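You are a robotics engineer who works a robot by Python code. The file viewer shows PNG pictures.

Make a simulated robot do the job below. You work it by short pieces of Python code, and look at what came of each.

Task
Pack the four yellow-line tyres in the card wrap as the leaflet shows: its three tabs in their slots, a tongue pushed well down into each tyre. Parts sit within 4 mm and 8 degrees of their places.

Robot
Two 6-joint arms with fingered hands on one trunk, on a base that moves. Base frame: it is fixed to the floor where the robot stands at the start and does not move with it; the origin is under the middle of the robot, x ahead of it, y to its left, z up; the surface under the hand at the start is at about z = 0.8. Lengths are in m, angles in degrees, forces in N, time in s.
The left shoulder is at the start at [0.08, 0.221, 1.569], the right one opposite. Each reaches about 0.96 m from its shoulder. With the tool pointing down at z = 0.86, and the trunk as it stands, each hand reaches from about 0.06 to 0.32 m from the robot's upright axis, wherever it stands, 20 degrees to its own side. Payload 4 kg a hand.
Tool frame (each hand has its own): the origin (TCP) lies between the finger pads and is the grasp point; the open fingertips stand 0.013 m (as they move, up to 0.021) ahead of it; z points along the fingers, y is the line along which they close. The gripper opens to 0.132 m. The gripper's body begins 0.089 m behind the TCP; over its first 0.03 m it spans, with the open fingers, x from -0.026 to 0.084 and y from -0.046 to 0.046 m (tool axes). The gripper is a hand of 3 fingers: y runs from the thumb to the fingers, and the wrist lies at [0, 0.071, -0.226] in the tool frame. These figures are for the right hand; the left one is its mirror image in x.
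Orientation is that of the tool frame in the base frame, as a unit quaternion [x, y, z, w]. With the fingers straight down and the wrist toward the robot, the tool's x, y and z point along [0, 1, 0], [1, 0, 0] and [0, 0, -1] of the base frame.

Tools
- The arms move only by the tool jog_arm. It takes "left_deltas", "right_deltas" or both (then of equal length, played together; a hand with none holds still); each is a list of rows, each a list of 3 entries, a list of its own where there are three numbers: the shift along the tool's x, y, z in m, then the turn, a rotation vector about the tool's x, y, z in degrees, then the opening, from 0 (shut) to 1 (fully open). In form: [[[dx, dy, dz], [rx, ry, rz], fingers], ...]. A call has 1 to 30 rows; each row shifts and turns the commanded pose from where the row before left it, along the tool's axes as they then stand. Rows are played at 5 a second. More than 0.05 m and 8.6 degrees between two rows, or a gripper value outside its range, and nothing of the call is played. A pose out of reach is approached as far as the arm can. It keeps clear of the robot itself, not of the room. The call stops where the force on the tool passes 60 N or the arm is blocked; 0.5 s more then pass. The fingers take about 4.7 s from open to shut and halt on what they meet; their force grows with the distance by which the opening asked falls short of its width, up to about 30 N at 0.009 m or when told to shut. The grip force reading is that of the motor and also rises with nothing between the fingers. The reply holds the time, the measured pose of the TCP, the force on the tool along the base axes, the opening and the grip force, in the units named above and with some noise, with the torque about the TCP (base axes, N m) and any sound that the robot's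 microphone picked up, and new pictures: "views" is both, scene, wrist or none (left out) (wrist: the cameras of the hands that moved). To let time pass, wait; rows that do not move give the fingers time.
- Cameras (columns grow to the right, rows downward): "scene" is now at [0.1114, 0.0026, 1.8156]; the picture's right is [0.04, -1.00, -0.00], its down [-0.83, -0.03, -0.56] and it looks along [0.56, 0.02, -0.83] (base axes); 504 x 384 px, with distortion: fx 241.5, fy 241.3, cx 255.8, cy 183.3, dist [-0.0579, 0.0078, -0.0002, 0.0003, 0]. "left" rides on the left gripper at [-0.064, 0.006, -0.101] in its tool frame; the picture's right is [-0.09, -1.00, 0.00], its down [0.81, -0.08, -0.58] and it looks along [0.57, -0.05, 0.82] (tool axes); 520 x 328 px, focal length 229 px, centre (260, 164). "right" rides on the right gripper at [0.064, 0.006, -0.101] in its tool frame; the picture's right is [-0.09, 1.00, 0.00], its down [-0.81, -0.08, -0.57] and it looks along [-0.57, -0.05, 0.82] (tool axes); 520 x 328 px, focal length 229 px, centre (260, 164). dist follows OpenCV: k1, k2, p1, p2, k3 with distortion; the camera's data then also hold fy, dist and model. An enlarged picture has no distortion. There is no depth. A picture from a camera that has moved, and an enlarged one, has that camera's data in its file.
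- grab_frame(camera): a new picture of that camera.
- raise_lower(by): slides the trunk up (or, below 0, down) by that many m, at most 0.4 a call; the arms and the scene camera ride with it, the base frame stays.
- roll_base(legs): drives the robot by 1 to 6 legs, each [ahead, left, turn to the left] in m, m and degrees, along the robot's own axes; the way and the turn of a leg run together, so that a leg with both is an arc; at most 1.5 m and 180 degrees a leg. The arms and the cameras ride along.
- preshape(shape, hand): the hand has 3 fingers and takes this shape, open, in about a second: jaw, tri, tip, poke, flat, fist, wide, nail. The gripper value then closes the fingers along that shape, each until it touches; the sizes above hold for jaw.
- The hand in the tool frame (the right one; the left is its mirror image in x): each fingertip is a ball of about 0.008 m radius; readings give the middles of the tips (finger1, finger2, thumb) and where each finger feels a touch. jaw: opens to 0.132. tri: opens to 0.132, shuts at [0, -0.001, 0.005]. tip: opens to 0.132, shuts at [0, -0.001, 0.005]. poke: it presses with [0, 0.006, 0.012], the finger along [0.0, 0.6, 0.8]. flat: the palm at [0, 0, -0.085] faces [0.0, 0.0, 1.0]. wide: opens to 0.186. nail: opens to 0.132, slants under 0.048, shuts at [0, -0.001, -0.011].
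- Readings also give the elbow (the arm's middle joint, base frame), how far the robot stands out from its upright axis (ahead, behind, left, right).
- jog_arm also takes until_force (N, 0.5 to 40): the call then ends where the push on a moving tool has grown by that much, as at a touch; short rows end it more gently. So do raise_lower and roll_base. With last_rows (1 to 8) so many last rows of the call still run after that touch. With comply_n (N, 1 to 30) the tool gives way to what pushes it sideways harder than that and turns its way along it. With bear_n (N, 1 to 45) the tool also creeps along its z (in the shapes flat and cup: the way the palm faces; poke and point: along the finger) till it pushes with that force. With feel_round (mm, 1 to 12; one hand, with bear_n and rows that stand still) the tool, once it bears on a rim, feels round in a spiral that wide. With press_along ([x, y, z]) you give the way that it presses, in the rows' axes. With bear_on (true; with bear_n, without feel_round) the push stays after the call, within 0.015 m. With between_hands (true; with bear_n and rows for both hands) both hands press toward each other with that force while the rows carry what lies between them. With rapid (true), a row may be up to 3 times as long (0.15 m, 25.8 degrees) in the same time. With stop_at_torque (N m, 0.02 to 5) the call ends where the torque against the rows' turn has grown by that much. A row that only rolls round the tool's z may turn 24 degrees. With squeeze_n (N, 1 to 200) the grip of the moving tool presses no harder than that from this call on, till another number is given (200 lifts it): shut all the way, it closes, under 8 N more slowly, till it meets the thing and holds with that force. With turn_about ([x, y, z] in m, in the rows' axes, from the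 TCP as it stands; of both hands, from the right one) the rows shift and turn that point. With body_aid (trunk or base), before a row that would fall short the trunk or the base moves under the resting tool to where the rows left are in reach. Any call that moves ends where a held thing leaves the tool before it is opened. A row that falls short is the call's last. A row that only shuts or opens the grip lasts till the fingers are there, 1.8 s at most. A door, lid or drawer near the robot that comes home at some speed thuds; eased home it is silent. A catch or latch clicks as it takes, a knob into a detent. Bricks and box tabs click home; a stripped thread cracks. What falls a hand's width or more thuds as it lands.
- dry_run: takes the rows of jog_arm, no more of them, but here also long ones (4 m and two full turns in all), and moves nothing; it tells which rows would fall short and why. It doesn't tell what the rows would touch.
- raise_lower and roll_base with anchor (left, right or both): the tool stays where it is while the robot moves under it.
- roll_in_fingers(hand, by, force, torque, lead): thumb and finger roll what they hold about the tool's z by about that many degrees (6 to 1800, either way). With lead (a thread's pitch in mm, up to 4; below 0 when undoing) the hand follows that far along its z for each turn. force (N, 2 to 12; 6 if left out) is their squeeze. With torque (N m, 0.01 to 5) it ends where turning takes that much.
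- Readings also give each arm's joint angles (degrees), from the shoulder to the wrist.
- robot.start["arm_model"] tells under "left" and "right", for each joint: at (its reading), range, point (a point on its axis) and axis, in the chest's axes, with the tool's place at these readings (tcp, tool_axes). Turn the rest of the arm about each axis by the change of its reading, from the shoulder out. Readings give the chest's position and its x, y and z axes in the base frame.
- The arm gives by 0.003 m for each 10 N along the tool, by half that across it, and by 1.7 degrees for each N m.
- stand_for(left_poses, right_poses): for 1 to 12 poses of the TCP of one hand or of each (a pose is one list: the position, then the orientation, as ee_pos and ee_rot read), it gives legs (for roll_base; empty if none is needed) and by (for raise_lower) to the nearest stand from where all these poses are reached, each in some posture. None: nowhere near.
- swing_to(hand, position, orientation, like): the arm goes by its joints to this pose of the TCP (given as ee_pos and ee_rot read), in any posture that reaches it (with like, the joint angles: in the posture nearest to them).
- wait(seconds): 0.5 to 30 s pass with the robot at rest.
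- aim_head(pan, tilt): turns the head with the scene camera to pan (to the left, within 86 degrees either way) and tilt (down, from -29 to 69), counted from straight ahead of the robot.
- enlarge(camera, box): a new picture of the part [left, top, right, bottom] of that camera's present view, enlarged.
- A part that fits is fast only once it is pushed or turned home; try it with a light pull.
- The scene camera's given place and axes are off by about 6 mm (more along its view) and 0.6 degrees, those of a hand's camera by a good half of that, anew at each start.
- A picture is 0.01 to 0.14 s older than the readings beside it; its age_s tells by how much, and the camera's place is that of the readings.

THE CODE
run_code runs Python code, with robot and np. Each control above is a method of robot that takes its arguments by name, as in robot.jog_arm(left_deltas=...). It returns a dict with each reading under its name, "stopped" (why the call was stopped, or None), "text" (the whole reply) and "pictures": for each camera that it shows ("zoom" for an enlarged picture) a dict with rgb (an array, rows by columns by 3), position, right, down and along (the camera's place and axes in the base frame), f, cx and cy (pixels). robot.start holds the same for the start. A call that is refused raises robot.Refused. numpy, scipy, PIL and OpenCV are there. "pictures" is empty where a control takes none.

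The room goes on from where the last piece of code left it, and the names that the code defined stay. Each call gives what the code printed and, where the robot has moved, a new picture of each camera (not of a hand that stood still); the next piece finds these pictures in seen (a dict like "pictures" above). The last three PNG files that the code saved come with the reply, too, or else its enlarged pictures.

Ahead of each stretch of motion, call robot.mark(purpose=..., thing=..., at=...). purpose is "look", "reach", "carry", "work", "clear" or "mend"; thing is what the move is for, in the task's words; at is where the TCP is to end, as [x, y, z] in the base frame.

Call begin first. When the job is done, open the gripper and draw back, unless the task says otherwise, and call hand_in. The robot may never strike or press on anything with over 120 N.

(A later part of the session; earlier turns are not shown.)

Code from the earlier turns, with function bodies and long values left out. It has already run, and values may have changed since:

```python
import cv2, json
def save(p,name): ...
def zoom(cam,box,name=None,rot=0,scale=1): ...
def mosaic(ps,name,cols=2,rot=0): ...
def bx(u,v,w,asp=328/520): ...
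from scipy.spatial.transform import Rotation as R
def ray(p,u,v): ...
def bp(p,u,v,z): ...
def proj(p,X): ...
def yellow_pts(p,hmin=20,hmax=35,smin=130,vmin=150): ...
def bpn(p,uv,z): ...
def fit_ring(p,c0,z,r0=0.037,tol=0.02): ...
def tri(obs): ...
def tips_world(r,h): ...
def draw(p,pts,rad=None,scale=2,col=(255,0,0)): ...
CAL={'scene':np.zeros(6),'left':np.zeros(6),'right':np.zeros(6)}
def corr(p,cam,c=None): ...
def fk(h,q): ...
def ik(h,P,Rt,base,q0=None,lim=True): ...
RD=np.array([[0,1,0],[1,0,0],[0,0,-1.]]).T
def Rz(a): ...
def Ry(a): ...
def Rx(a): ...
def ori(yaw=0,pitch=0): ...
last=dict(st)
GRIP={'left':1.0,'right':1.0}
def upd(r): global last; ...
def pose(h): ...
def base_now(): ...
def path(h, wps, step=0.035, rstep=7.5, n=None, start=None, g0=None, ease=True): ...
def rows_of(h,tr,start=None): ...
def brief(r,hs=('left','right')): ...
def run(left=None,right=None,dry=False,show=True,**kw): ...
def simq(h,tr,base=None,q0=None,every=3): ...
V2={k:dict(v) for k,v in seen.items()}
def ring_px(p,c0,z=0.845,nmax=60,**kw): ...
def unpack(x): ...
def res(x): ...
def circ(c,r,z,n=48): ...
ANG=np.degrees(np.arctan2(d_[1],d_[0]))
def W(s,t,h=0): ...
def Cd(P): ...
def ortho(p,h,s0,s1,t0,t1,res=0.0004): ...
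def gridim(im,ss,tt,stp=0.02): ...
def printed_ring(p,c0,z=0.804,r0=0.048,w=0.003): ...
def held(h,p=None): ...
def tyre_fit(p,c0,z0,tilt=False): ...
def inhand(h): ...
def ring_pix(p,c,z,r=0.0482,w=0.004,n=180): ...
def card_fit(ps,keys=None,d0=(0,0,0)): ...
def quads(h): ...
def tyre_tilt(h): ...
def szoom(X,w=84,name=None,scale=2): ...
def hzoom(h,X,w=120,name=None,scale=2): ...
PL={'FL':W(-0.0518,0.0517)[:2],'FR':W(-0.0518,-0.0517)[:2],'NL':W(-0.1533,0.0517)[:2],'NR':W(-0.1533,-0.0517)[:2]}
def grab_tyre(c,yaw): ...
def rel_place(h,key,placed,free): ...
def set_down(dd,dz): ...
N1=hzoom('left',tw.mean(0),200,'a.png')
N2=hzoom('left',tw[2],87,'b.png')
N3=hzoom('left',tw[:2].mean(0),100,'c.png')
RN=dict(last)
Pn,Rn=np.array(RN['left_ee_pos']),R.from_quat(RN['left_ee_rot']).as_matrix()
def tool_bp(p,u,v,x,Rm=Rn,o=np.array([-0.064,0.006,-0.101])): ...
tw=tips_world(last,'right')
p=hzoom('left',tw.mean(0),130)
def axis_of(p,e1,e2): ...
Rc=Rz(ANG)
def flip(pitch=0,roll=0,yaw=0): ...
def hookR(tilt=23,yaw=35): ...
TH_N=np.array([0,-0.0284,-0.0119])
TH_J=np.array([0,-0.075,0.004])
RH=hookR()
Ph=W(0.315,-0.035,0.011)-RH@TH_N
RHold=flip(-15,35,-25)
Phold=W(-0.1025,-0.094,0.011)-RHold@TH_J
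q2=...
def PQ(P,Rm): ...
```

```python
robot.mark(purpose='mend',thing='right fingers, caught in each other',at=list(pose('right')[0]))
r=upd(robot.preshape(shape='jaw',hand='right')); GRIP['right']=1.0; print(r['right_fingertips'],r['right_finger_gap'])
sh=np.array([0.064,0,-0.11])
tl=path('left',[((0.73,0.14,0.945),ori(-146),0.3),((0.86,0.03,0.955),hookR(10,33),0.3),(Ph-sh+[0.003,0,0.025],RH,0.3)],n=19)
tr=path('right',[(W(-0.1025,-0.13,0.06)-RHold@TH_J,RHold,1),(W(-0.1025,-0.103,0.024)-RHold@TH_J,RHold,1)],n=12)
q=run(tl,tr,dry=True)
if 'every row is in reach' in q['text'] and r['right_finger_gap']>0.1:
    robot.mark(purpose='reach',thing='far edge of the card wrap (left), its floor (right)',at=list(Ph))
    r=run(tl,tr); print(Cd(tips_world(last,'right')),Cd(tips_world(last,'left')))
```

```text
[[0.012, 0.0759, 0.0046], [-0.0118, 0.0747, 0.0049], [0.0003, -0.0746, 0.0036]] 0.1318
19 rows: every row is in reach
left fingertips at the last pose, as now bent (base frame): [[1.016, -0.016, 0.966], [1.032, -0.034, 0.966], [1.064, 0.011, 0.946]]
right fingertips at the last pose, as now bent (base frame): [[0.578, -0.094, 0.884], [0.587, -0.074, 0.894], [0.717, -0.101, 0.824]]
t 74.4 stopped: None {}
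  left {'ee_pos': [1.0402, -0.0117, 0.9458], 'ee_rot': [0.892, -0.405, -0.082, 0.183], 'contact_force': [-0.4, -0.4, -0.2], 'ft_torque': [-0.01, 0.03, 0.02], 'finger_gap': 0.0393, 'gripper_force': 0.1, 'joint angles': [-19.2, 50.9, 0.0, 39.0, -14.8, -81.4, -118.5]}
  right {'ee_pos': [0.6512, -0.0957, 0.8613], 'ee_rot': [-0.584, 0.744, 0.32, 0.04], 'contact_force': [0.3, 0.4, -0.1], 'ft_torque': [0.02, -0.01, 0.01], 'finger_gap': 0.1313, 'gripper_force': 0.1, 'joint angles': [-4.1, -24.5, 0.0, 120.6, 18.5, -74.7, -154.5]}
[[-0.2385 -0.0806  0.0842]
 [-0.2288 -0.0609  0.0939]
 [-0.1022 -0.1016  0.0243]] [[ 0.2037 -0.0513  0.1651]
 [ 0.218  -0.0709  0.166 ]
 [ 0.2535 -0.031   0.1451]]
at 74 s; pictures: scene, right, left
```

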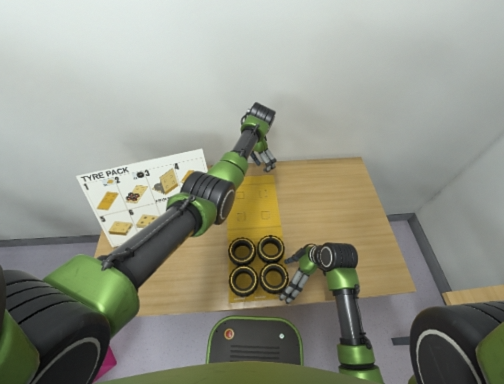

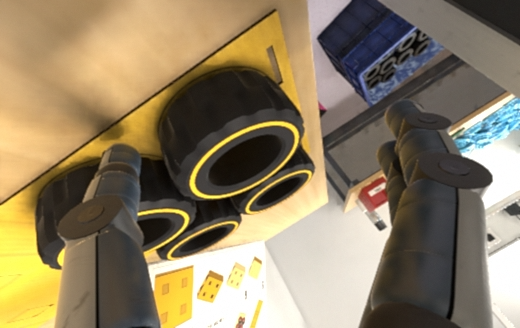

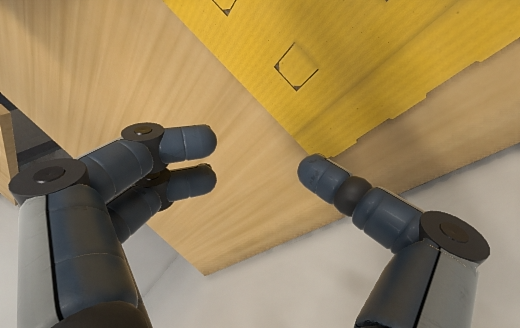

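```python
def undist(p,u,v):
    x,y=cv2.undistortPoints(np.array([[[u,v]]],float),np.array([[p['f'],0,p['cx']],[0,p['fy'],p['cy']],[0,0,1]]),np.array(p['dist']))[0,0]; return p['cx']+x*p['f'],p['cy']+y*p['f']
ps=corr(V2['scene'],'scene'); wall=[Cd(bp(ps,*undist(ps,u,v),0)) for u,v in((30,204),(118,199),(390,184))]; print(wall)
assert min(w[0] for w in wall)>0.42
robot.mark(purpose='reach',thing='far edge of the card wrap',at=list(Ph))
r=upd(robot.roll_base(legs=[[0.064,0,0]],anchor='right')); brief(r)
if not r['stopped']:
    r=upd(robot.raise_lower(by=-0.11,anchor='right')); brief(r)
print(base_now(),Cd(tips_world(last,'right')),Cd(tips_world(last,'left')))
tw=tips_world(last,'left'); p=hzoom('left',tw[2]+[0,0,-0.015],200)
edge=np.array([W(0.2972,t,0.003) for t in np.arange(-0.105,0.106,0.01)])
draw(p,np.r_[edge,tw[2:]]).save('a.png')
```

```text
[array([ 0.3893,  1.8676, -0.8005]), array([ 0.3871,  1.1155, -0.8005]), array([ 0.3679, -1.1767, -0.8005])]
Traceback (most recent call last):
  File "code33", line 5, in <module>
    assert min(w[0] for w in wall)>0.42
           ^^^^^^^^^^^^^^^^^^^^^^^^^^^^
AssertionError
at 74 s; pictures: none, as the robot has not moved
```

```python
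wa=corr(zoom('scene',[20,200,104,264],'a.png',scale=2),'scene')
wb=corr(zoom('scene',[370,195,454,259],'b.png',scale=2),'scene')
wc=szoom(pose('left')[0]+[0,0,0.1],100)
P_,R_=pose('left')
pts=[P_+R_@np.array(v) for v in [(0,0.071,-0.226),(0,-0.046,-0.089),(0,-0.046,-0.119),(0,-0.046,-0.138),(0,-0.07,-0.05),(0,0,-0.138),(0,-0.0284,-0.0119)]]
draw(wc,np.array(pts)).save('c.png')
```

```text
at 74 s; pictures: a.png, b.png, c.png
```

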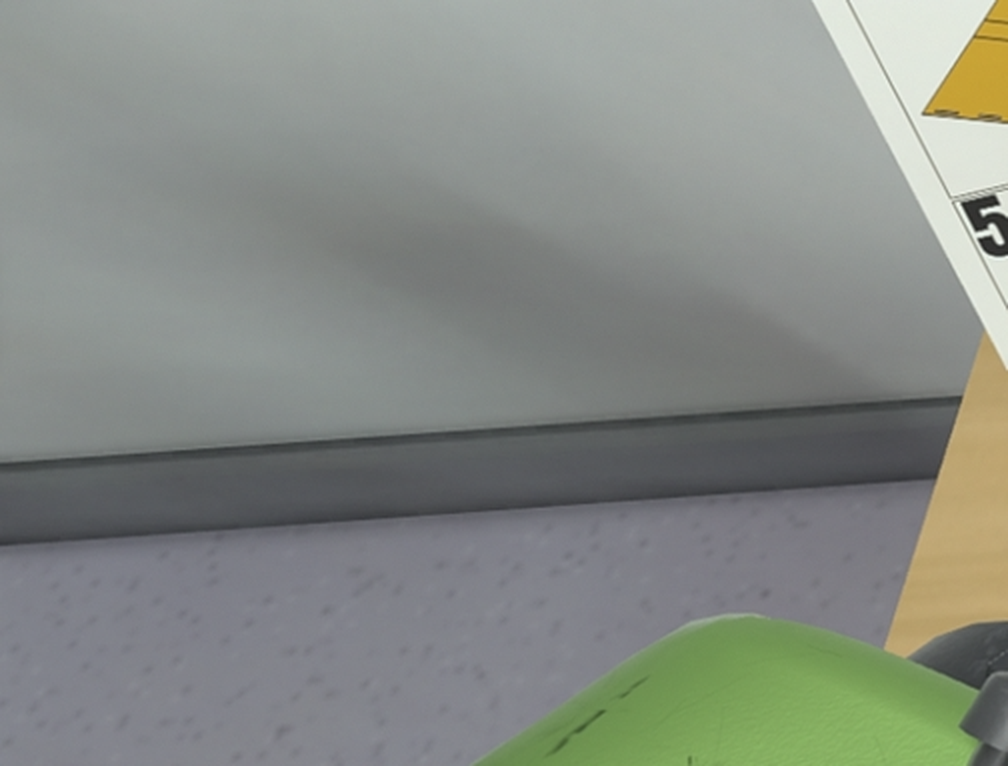

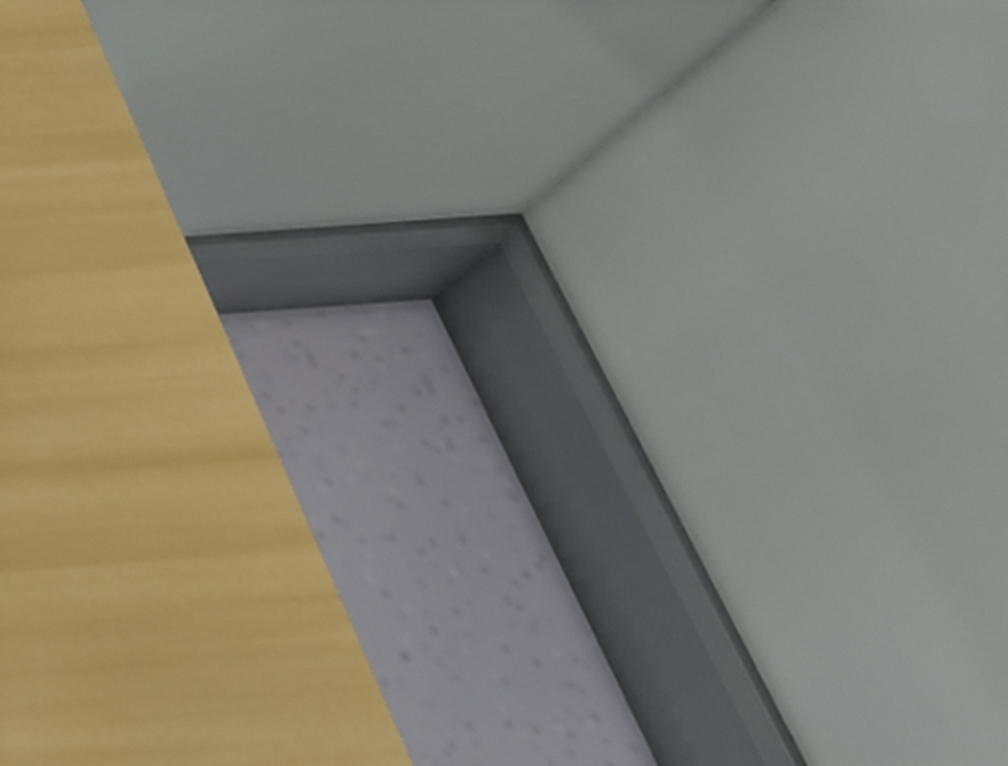

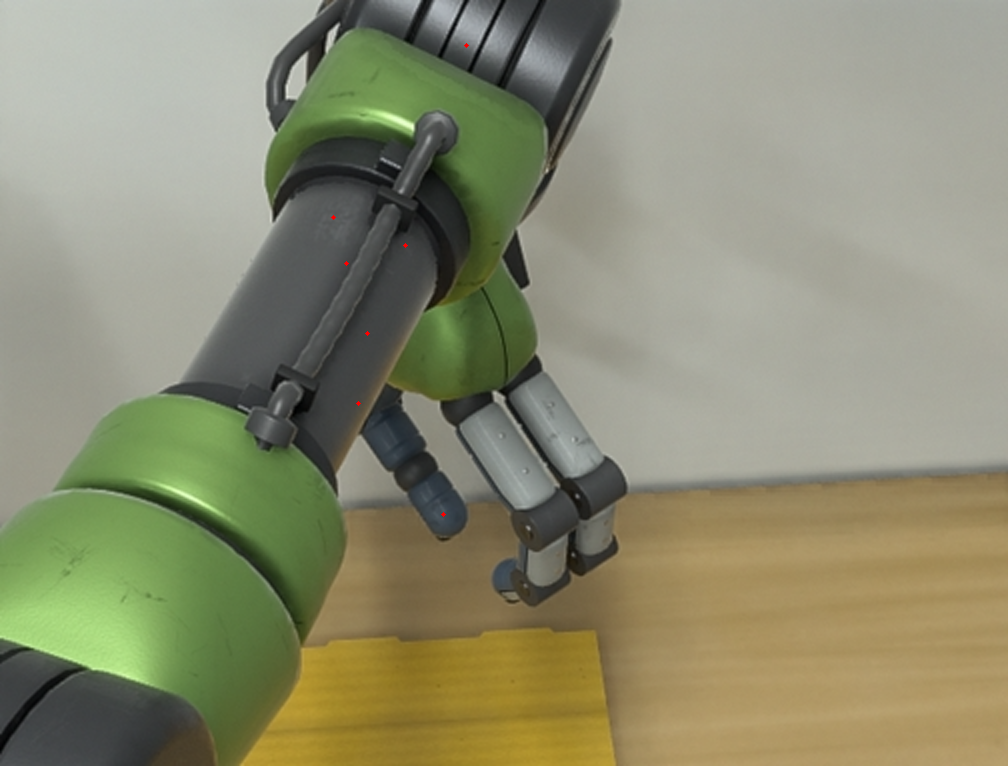

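```python
print([Cd(bp(wa,u/2,v/2,0)) for u,v in((0,545),(930,479))],[Cd(bp(wb,u/2,v/2,0)) for u,v in((220,314),(432,299))])
for zz in (0.08,0.1,0.12): print(zz,Cd(bp(wb,500/2,243/2,zz)),Cd(bp(wb,523/2,213/2,zz)))
P2=Ph
for v in [(0,0.071,-0.226),(0.028,-0.046,-0.138),(0,-0.046,-0.138),(0.012,-0.084,-0.05)]: print(v,Cd(P2+RH@np.array(v)))
print(last['stands out'], Cd(pose('left')[0]), pose('left')[0])
tw=tips_world(last,'left'); p=szoom(tw.mean(0),30); draw(p,tw,0.008).save('a.png')
```

```text
[array([ 0.3731,  1.746 , -0.8005]), array([ 0.3728,  1.1411, -0.8005])] [array([ 0.3727, -1.0683, -0.8005]), array([ 0.3726, -1.2195, -0.8005])]
0.08 [ 0.3747 -1.2236 -0.7205] [ 0.3953 -1.2493 -0.7205]
0.1 [ 0.3657 -1.2079 -0.7005] [ 0.386  -1.2333 -0.7005]
0.12 [ 0.3567 -1.1923 -0.6805] [ 0.3767 -1.2174 -0.6805]
(0, 0.071, -0.226) [ 0.3086 -0.0395  0.2469]
(0.028, -0.046, -0.138) [ 0.3847 -0.0204  0.1202]
(0, -0.046, -0.138) [0.3686 0.0026 0.1202]
(0.012, -0.084, -0.05) [ 0.376  -0.0069  0.0243]
[0.77, 0.29, 0.311, 0.298] [ 0.2284 -0.0488  0.1453] [ 1.0402 -0.0117  0.9458]
at 74 s; pictures: a.png
```

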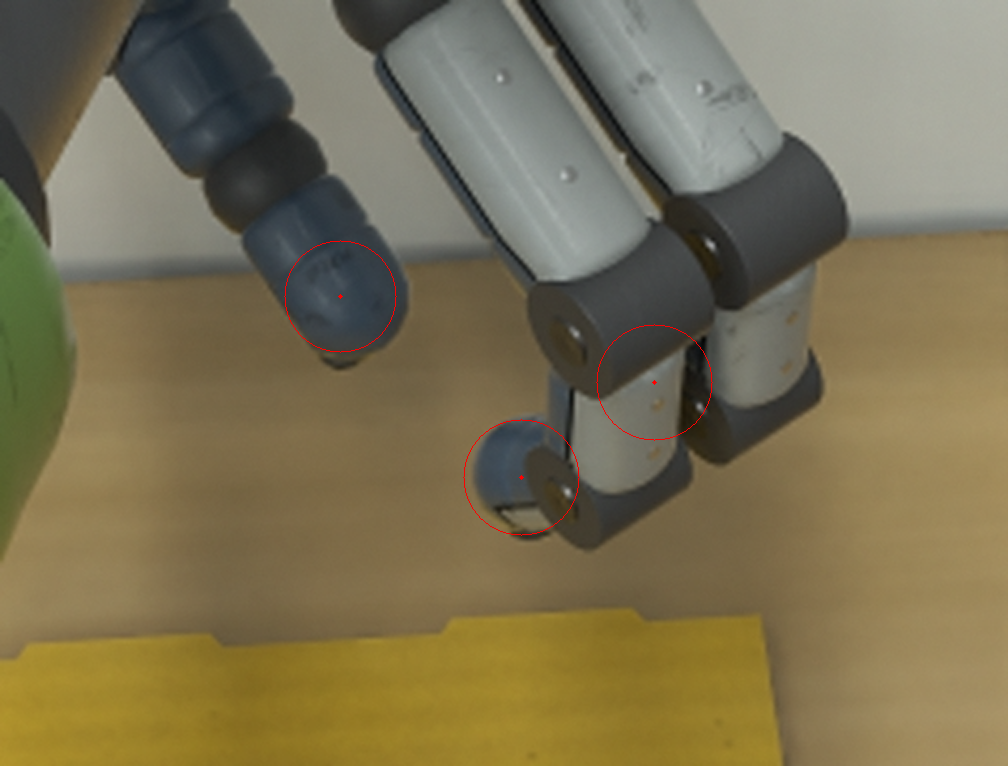

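```python
robot.mark(purpose='reach',thing='far edge of the card wrap',at=list(Ph))
r=upd(robot.roll_base(legs=[[0.058,0,0]],anchor='right')); brief(r)
if not r['stopped']:
    r=upd(robot.raise_lower(by=-0.115,anchor='right')); brief(r)
print(base_now(),last['stands out'],Cd(tips_world(last,'right')),Cd(tips_world(last,'left')))
tw=tips_world(last,'left'); p=hzoom('left',tw[2]+[0,0,-0.015],200)
edge=np.array([W(0.2972,t,0.003) for t in np.arange(-0.105,0.106,0.01)])
draw(p,np.r_[edge,tw[2:]]).save('a.png')
```

```text
t 76.4 stopped: None {}
  left {'ee_pos': [1.0986, -0.0117, 0.9464], 'ee_rot': [0.892, -0.405, -0.081, 0.182], 'contact_force': [0.2, 0.8, 0.1], 'ft_torque': [-0.01, 0.02, 0.01], 'finger_gap': 0.0393, 'gripper_force': 0.2, 'joint angles': [-19.2, 50.8, 0.0, 39.1, -14.8, -81.4, -118.5]}
  right {'ee_pos': [0.6509, -0.0962, 0.8605], 'ee_rot': [-0.584, 0.744, 0.32, 0.04], 'contact_force': [-0.2, 1.0, -0.3], 'ft_torque': [-0.01, 0.0, 0.0], 'finger_gap': 0.1313, 'gripper_force': 0.1, 'joint angles': [-5.5, -33.9, 0.0, 126.0, 18.3, -70.4, -154.4]}
t 78.9 stopped: None {}
  left {'ee_pos': [1.0983, -0.0106, 0.8315], 'ee_rot': [0.892, -0.405, -0.081, 0.182], 'contact_force': [-0.1, -0.3, -0.3], 'ft_torque': [-0.03, 0.0, -0.02], 'finger_gap': 0.0393, 'gripper_force': 0.2, 'joint angles': [-19.1, 50.8, 0.0, 39.2, -14.8, -81.4, -118.6]}
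  right {'ee_pos': [0.6512, -0.0963, 0.8604], 'ee_rot': [-0.584, 0.744, 0.32, 0.04], 'contact_force': [-0.2, -0.2, -0.1], 'ft_torque': [-0.02, 0.02, -0.01], 'finger_gap': 0.1313, 'gripper_force': 0.0, 'joint angles': [-5.5, -31.8, 0.0, 144.2, 17.2, -89.8, -148.1]}
(0.4121, 0.004, -0.0, 1.315) [0.769, 0.29, 0.311, 0.3] [[-0.2386 -0.0812  0.0833]
 [-0.2289 -0.0615  0.093 ]
 [-0.1022 -0.1022  0.0234]] [[ 0.2615 -0.0567  0.0508]
 [ 0.2758 -0.0763  0.0517]
 [ 0.3114 -0.0364  0.0309]]
at 79 s; pictures: scene, left, a.png
```

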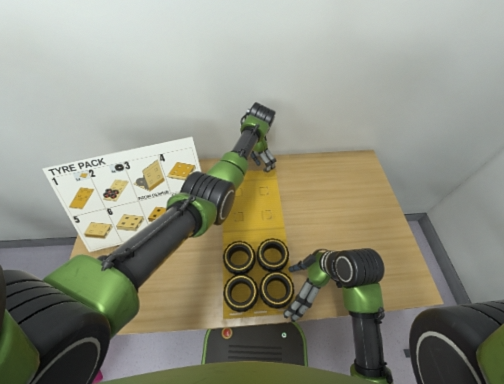

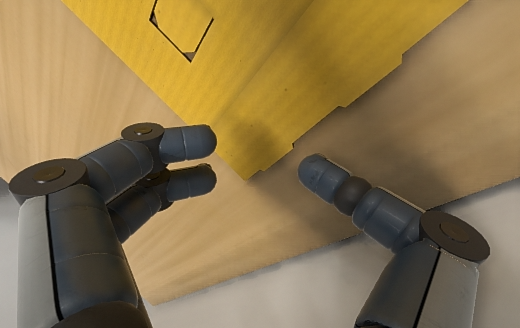

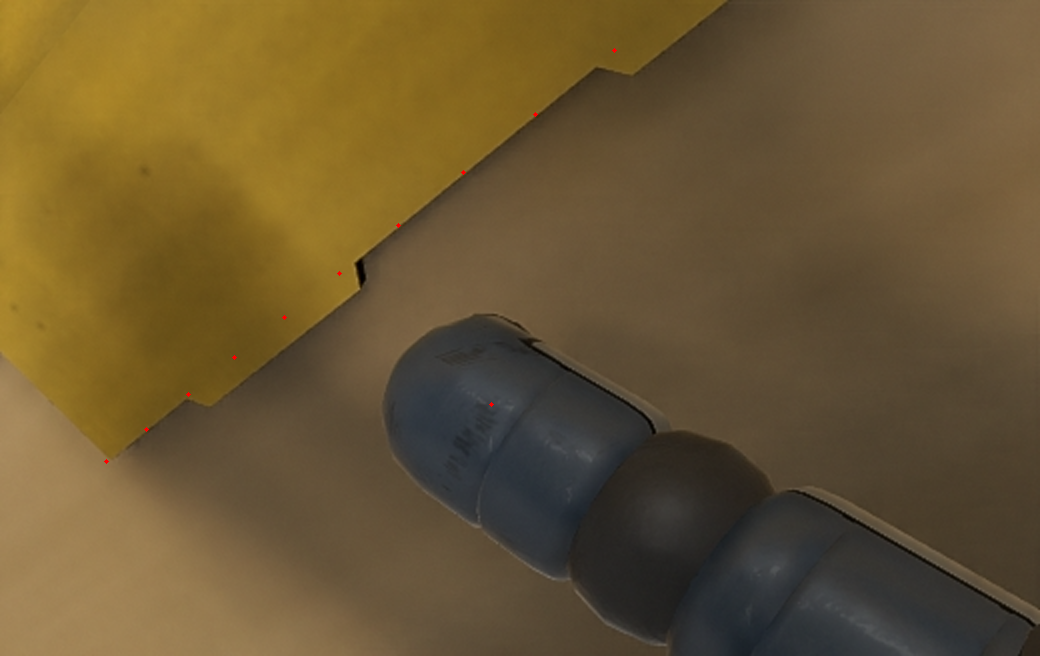

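```python
def tdir(h,v): return [float(x) for x in pose(h)[1].T@(Rc@np.array(v,float)/np.linalg.norm(v))]
def mv(h,ds,n=1,g=None):
    P,Rm=pose(h); return [(P+Rc@np.array(ds,float)*(i+1)/n,Rm,GRIP[h] if g is None else g) for i in range(n)]
def tipsC(h): return Cd(tips_world(last,h))
robot.mark(purpose='work',thing='hold the floor of the card wrap down',at=list(Phold))
r=run(left=mv('left',[-0.001,0.001,-0.016],3),right=mv('right',[0,0.008,-0.008],3),show=False)
r=run(right=mv('right',[0,0,0],3),bear_n=11,bear_on=True,press_along=tdir('right',[0,0,-1]),squeeze_n=200); print(r['right_fingertips'],tipsC('right')[2])
robot.mark(purpose='reach',thing='far edge of the card wrap',at=list(Ph))
r=run(left=mv('left',[0,0,0],2),bear_n=2.5,press_along=tdir('left',[0,0,-1]),squeeze_n=200); print(r['left_fingertips'],tipsC('left')[2],r['right_contact_force'])
hzoom('left',tips_world(last,'left')[2],110,'a.png'); hzoom('right',tips_world(last,'right')[2],160,'b.png'); szoom(tips_world(last,'left')[2],50,'c.png')
```

```text
t 81.7 stopped: None {}
  right {'ee_pos': [0.6526, -0.0876, 0.8479], 'ee_rot': [-0.588, 0.743, 0.315, 0.048], 'contact_force': [0.0, 0.2, 10.2], 'mean force': [-0.21, 0.08, 5.65], 'still pressing with': 11, 'ft_torque': [-0.09, -0.66, 0.04], 'finger_gap': 0.1305, 'gripper_force': 0.0, 'touch': [None, None, [0.005, -0.0829, 0.0095]], 'joint angles': [-8.3, -33.1, 0.0, 142.4, 16.1, -85.0, -146.9]}
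[[0.0121, 0.0741, 0.0041], [-0.0119, 0.0739, 0.0049], [-0.0002, -0.0739, 0.0036]] [-0.1005 -0.0943  0.0142]
t 82.6 stopped: None {}
  left {'ee_pos': [1.0976, -0.0103, 0.8152], 'ee_rot': [0.892, -0.405, -0.081, 0.182], 'contact_force': [-0.4, 0.3, 0.1], 'mean force': [-0.12, -0.11, -0.04], 'ft_torque': [0.03, 0.01, -0.01], 'finger_gap': 0.0393, 'gripper_force': 0.2, 'joint angles': [-19.1, 51.5, 0.0, 34.7, -15.0, -77.9, -117.6]}
[[-0.012, 0.0278, -0.0097], [0.0123, 0.0276, -0.0107], [-0.0003, -0.0284, -0.0119]] [ 0.3107 -0.036   0.0146] [-1.6, 0.5, 12.3]
at 83 s; pictures: scene, right, left, a.png, b.png, c.png
```

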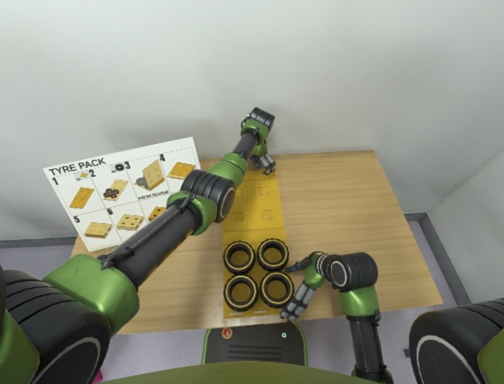

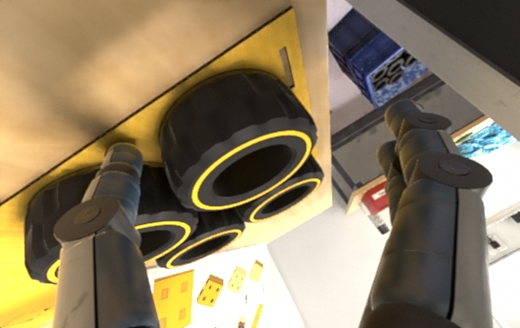

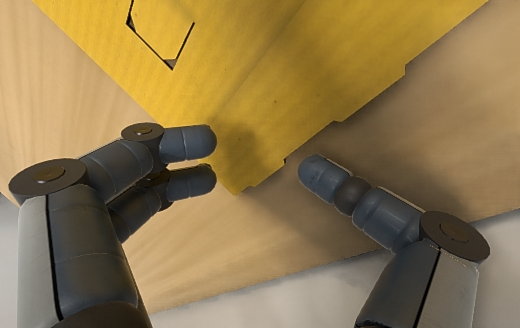

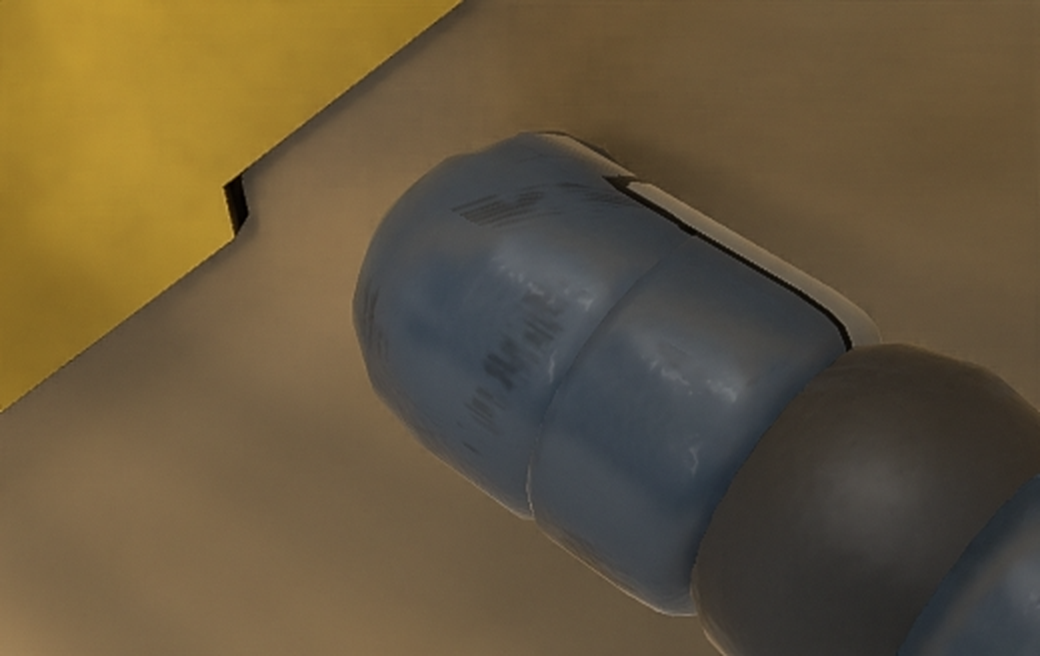

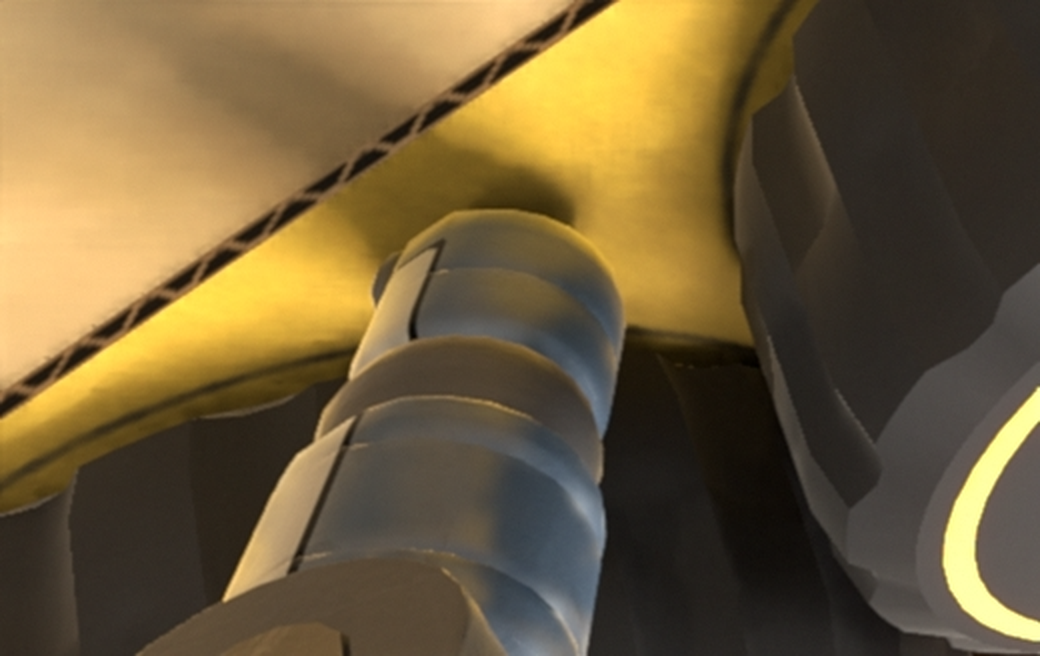

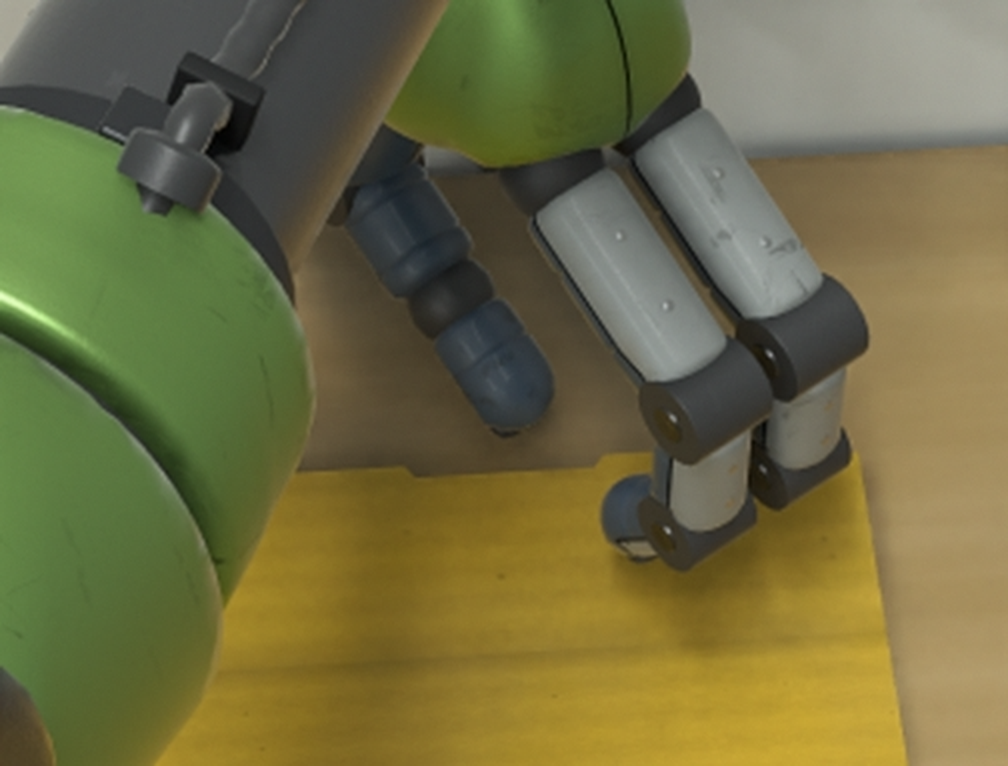

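```python
def lstat(r): 
    P,Rm=pose('left'); t=r.get('left_touch')
    print('thumb',tipsC('left')[2],'F',np.array(r.get('left_mean force',r['left_contact_force']))@Rc,'touch',None if not t else [None if a is None else Cd(P+Rm@np.array(a)) for a in t],'| right',tipsC('right')[2],r['right_contact_force'],r['stopped'])
r=run(left=mv('left',[-0.002,0,-0.008],8),until_force=2,show=False); lstat(r)
robot.mark(purpose='work',thing='get the nail under the far edge of the card wrap',at=list(pose('left')[0]+Rc@[-0.007,0,0]))
r=run(left=mv('left',[-0.006,0,0],6)+mv('left',[-0.006,0,0],1)*3,bear_n=2.5,press_along=tdir('left',[0,0,-1]),show=False); lstat(r); print(r['left_fingertips'])
hzoom('left',tips_world(last,'left')[2],110,'a.png'); szoom(tips_world(last,'left')[2],50,'c.png')
```

```text
thumb [ 0.3103 -0.0368  0.0085] F [-0.5181  0.7626  1.    ] touch [None, None, array([ 0.306 , -0.0385, -0.0015])] | right [-0.1008 -0.0955  0.0126] [-2.9, 0.8, 11.0] stopped in row 8 (left hand): the force on the tool changed by as much as was asked; the commanded pose now lies on the row's line, as far along as the tool got
thumb [ 0.3049 -0.0362  0.0107] F [1.5141 0.9368 3.04  ] touch [None, None, array([ 0.2998, -0.0369, -0.0005])] | right [-0.1015 -0.0953  0.0125] [-2.6, 0.8, 11.2] None
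[[-0.012, 0.0278, -0.0097], [0.0123, 0.0276, -0.0107], [0.0002, -0.029, -0.0124]]
at 87 s; pictures: scene, left, a.png, c.png
```

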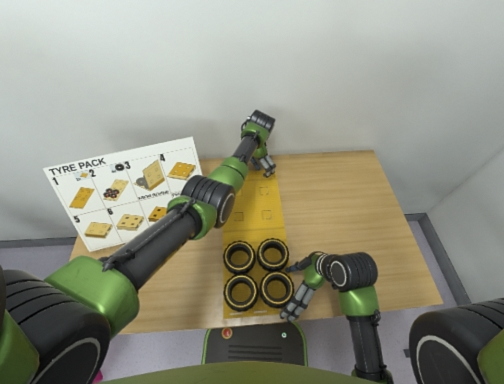

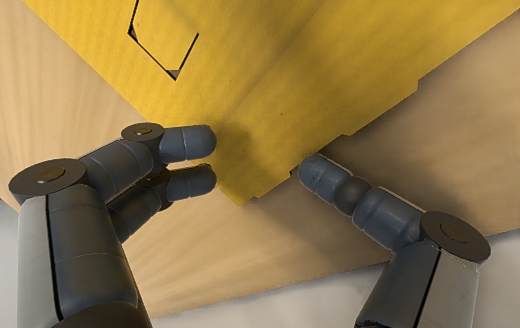

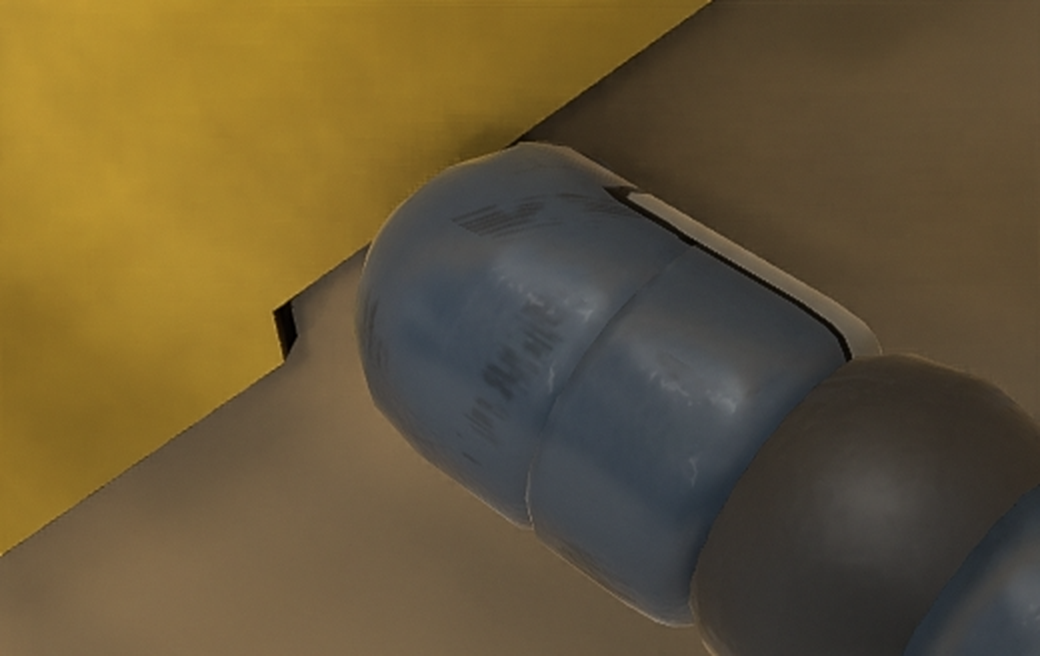

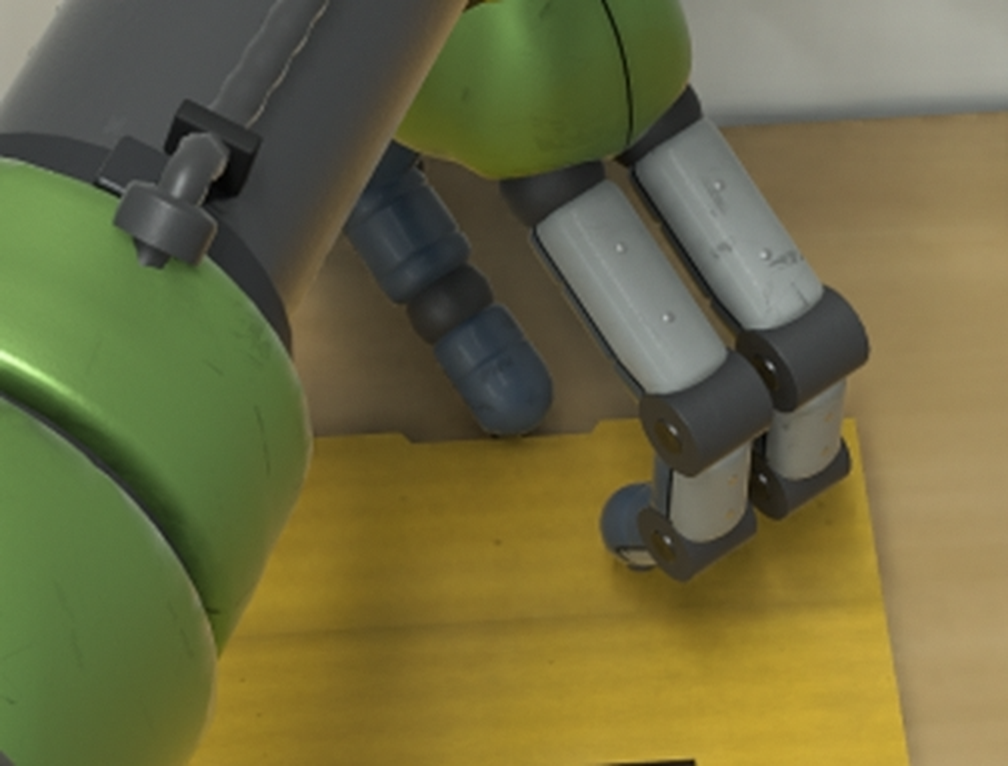

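```python
r=run(left=mv('left',[-0.0055,0,0],6)+mv('left',[-0.0055,0,0],1)*3,bear_n=2.5,press_along=tdir('left',[0,0,-1]),show=False); lstat(r); print(r['left_fingertips'])
hzoom('left',tips_world(last,'left')[2],110,'a.png'); szoom(tips_world(last,'left')[2],50,'c.png')
```

```text
thumb [ 0.3028 -0.0369  0.0096] F [9.2386 0.8132 1.67  ] touch [None, None, array([ 0.2969, -0.0347,  0.0001])] | right [-0.1025 -0.0949  0.0131] [-5.2, -0.9, 12.3] None
[[-0.012, 0.0278, -0.0097], [0.0123, 0.0276, -0.0107], [0.0003, -0.0294, -0.0113]]
at 89 s; pictures: scene, a.png, c.png
```

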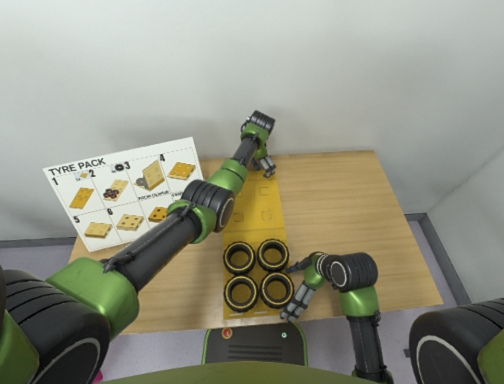

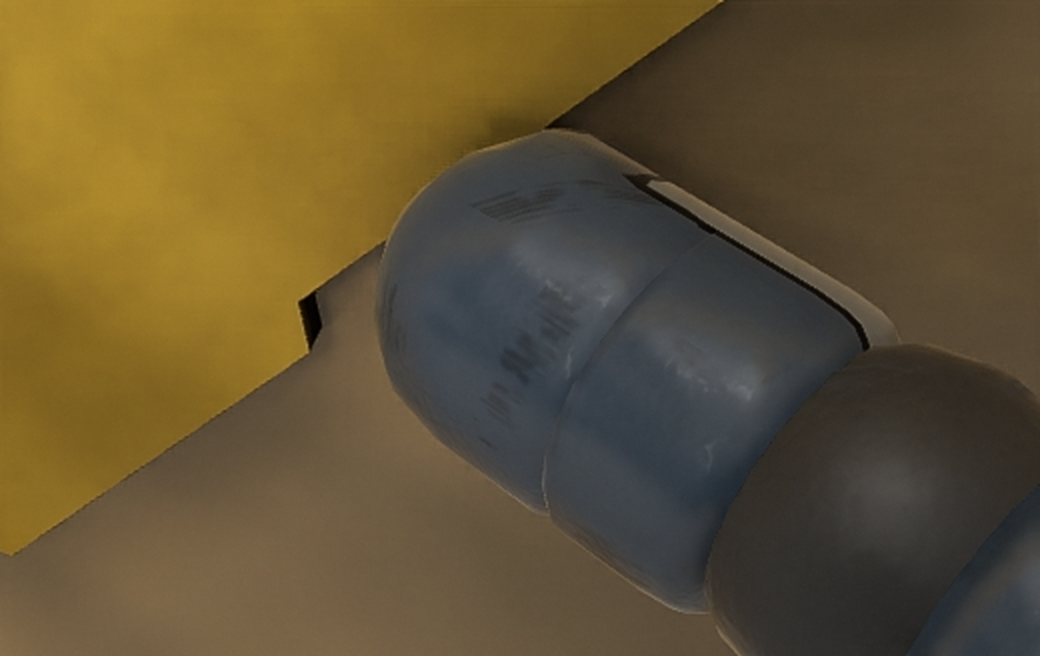

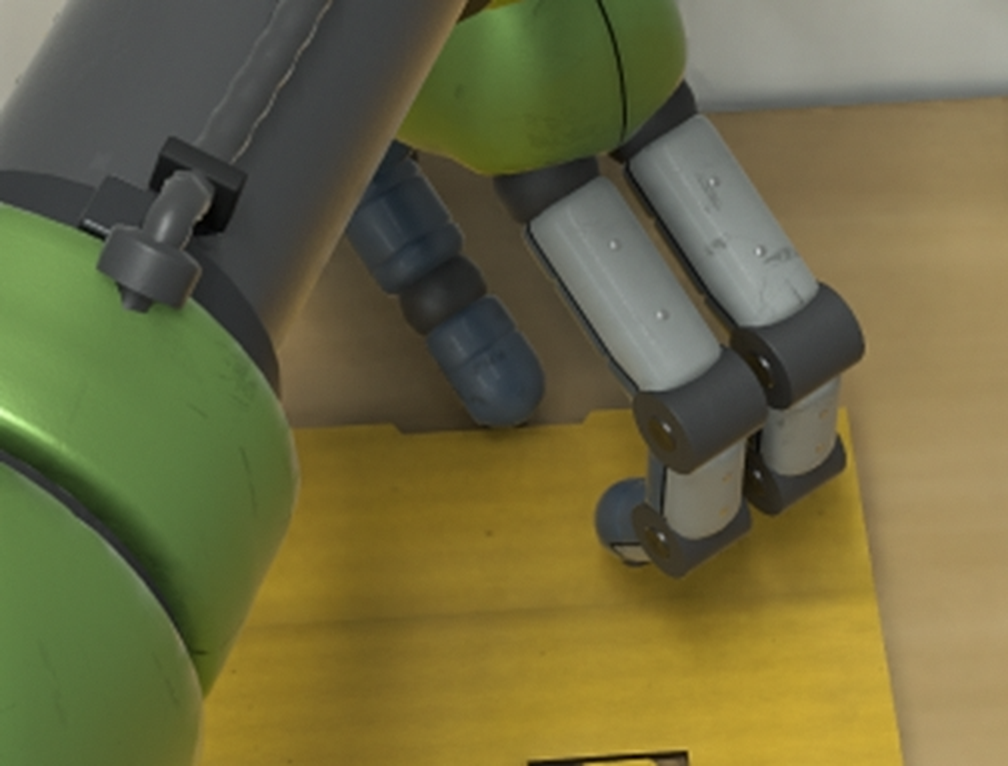

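```python
robot.mark(purpose='work',thing='lift the far edge of the card wrap and fold up its back wall',at=list(W(0.1,-0.05,0.27)))
r=run(left=mv('left',[-0.0005,0,0.012],6)+mv('left',[-0.0005,0,0.012],1)*2,show=False); lstat(r)
hzoom('left',tips_world(last,'left')[2]+Rc@[-0.03,-0.02,0],220,'a.png'); szoom(W(0.2,-0.04),90,'c.png'); hzoom('right',W(0.15,-0.1),160,'b.png')
```

```text
thumb [ 0.2998 -0.0366  0.022 ] F [7.0165 1.4555 0.09  ] touch [None, None, array([ 0.2935, -0.0345,  0.0113])] | right [-0.1021 -0.0937  0.0147] [-4.4, 0.4, 12.0] None
at 92 s; pictures: scene, left, a.png, c.png, b.png
```

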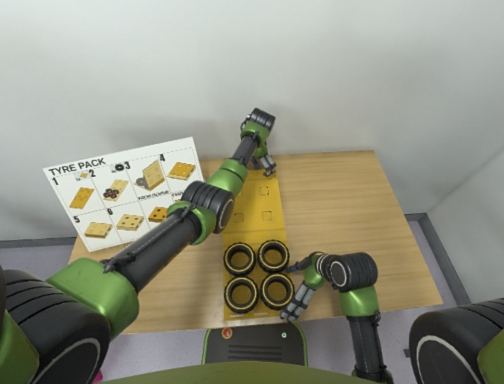

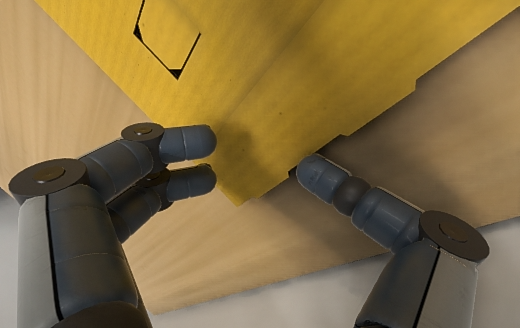

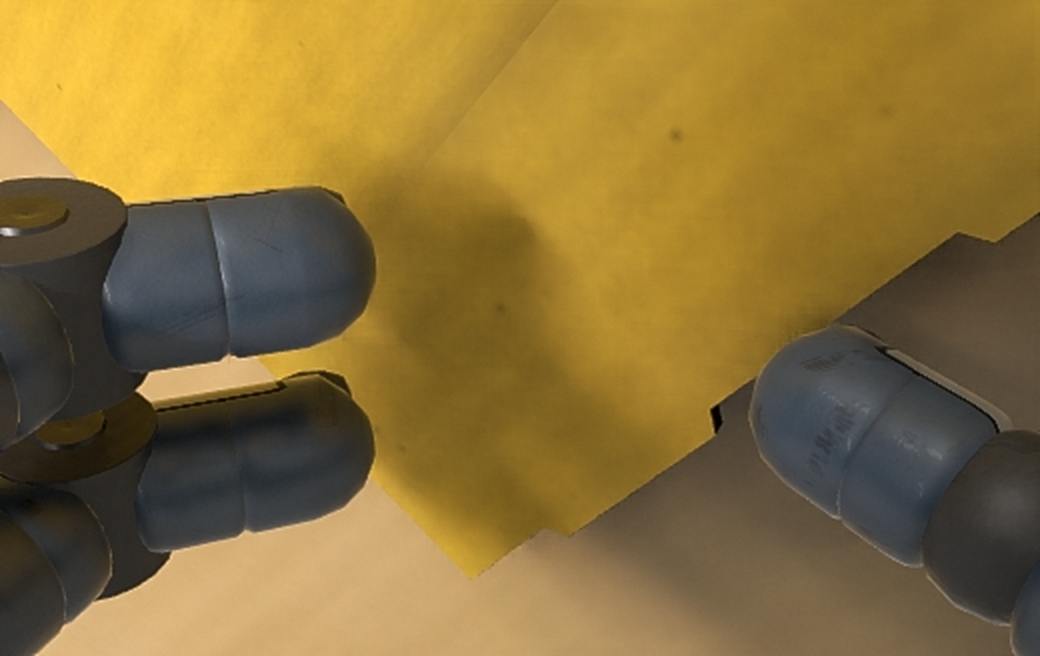

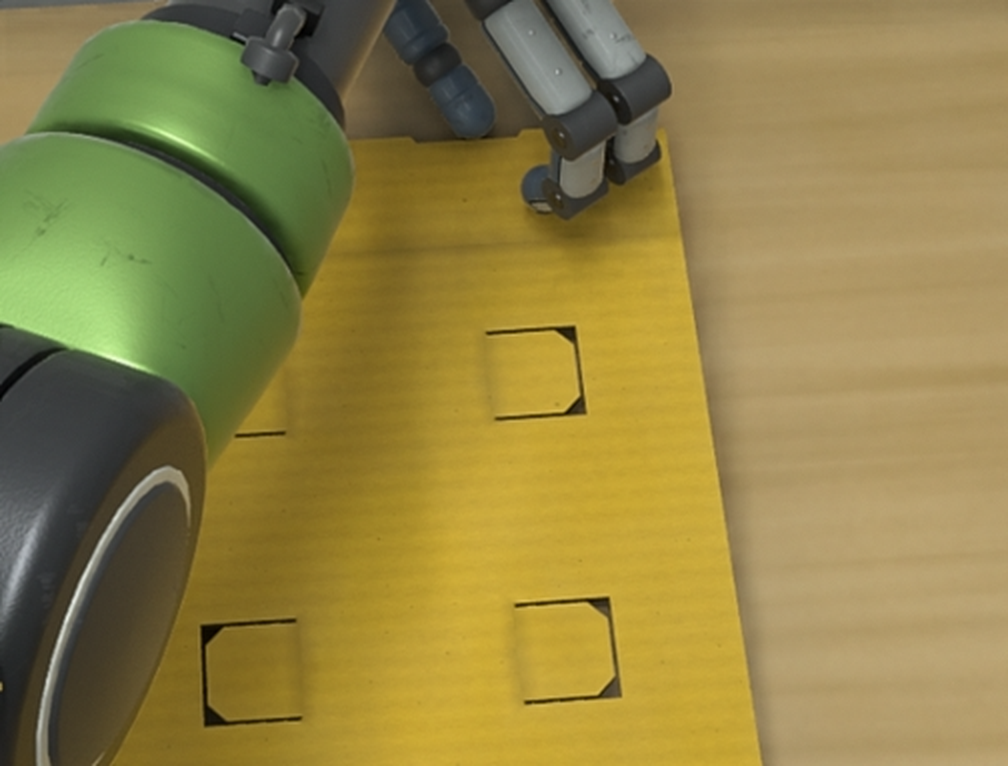

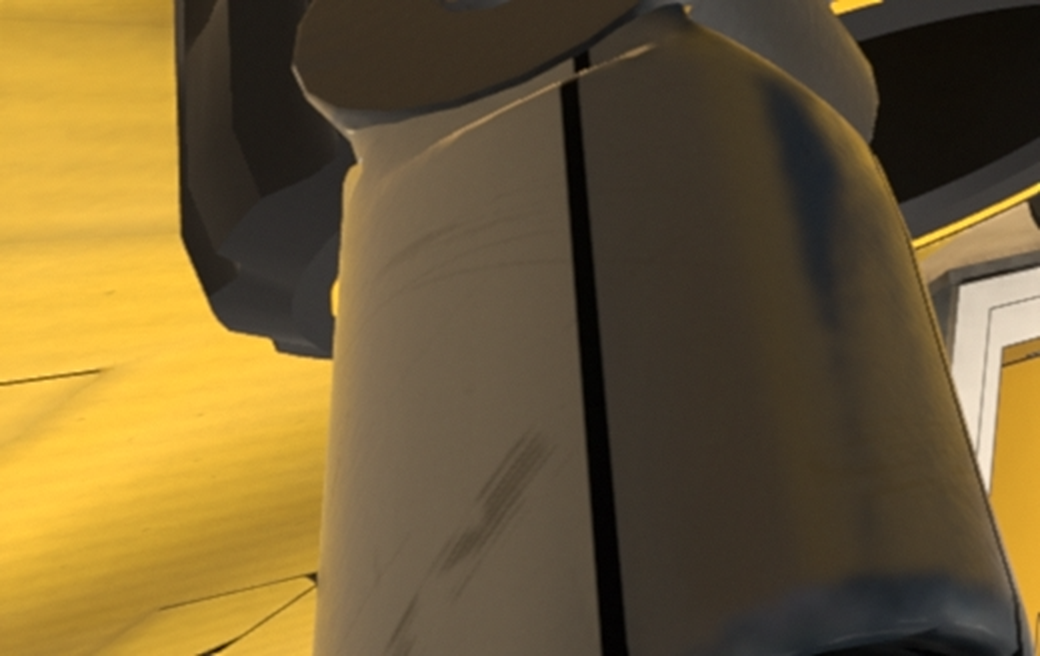

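```python
NAIL=np.array(r['left_touch'][2]); print(NAIL)
def tyres_now(name=None,z=0.8445):
    p=szoom(W(-0.11,0,0.02),130,name); out={}
    for k in PL:
        f=ring_px(p,PL[k],z)[1]
        if f is not None: out[k]=(np.r_[f[:2]-PL[k],0]@Rc)[:2]; print(k,out[k],round(f[2],4),f[3],end=' | ')
    print(); return out
tyres_now()
def rot_t(a): return Rc@Ry(-a)@Rc.T   # folding sense
def arc(h,pt,c,da,n,frac):
    P,Rm=pose(h); X=P+Rm@pt; C_=W(c[0],Cd(X)[1],c[1]); out=[]
    for i in range(1,n+1):
        a=da*i/n; R2=rot_t(a*frac)@Rm; out.append((C_+rot_t(a)@(X-C_)-R2@pt,R2,GRIP[h]))
    return out
def lift(da,n,frac,c=(0.02,0.0),F=4.5):
    P,Rm=pose('left'); X=Cd(P+Rm@NAIL); a0=np.degrees(np.arctan2(X[2]-c[1],X[0]-c[0])); am=np.radians(a0+da*(1-frac)/2)
    tl=arc('left',NAIL,c,da,n,frac); tl+=[tl[-1]]*2
    r=run(left=tl,bear_n=F,press_along=tdir('left',[-np.cos(am),0,-np.sin(am)]),show=False); lstat(r); print(r['left_joint angles'],r['left_ft_torque']); return r
r=lift(15,14,0.5)
tyres_now()
LEN=[0.0452,0.207,0.0452]
def chain(th,o=(0,0.003)):
    pts=[np.array(o,float)];a=0;dirs=[]
    for L_,t in zip(LEN,th):
        a+=np.radians(t); dirs.append(np.array([np.cos(a),np.sin(a)])); pts.append(pts[-1]+L_*dirs[-1])
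    return pts,dirs
def cpt(th,s,t,o=(0,0.003)):
    pts,dirs=chain(th,o); e=np.r_[0,np.cumsum(LEN)]; i=min(2,np.searchsorted(e,s,side='right')-1)
    q=pts[i]+dirs[i]*(s-e[i]) if s>=0 else np.array(o)+[s,0]
    return W(q[0],t,q[1])
def side_bp(p,u,v,t):
    d=ray(p,u,v)@Rc; o=Cd(p['position']); return o+d*(t-o[1])/d[1]
SZ=szoom(W(0.13,-0.02,0.04),130,'a.png'); hzoom('left',tips_world(last,'left')[2],140,'b.png')
```

```text
[-0.0051 -0.0284 -0.0011]
FL [-0.0051 -0.001 ] 0.04 36.0 | FR [-0.0038 -0.0012] 0.04 36.0 | NL [-0.0051 -0.0017] 0.04 36.0 | NR [-0.004  -0.0008] 0.04 36.0 | 
thumb [ 0.288  -0.0355  0.0914] F [ 3.4519 -0.1766  0.45  ] touch [None, None, array([ 0.2828, -0.034 ,  0.0815])] | right [-0.1021 -0.0937  0.0148] [-3.2, -0.7, 10.2] None
[-21.2, 40.1, 0.0, 68.6, -18.1, -93.5, -120.8] [0.03, -0.05, -0.09]
FL [-0.0051 -0.0008] 0.04 36.0 | FR [-0.0038 -0.001 ] 0.04 36.0 | NL [-0.0052 -0.0017] 0.04 36.0 | NR [-0.0039 -0.0007] 0.04 36.0 |
at 95 s; pictures: scene, left, a.png, b.png
```

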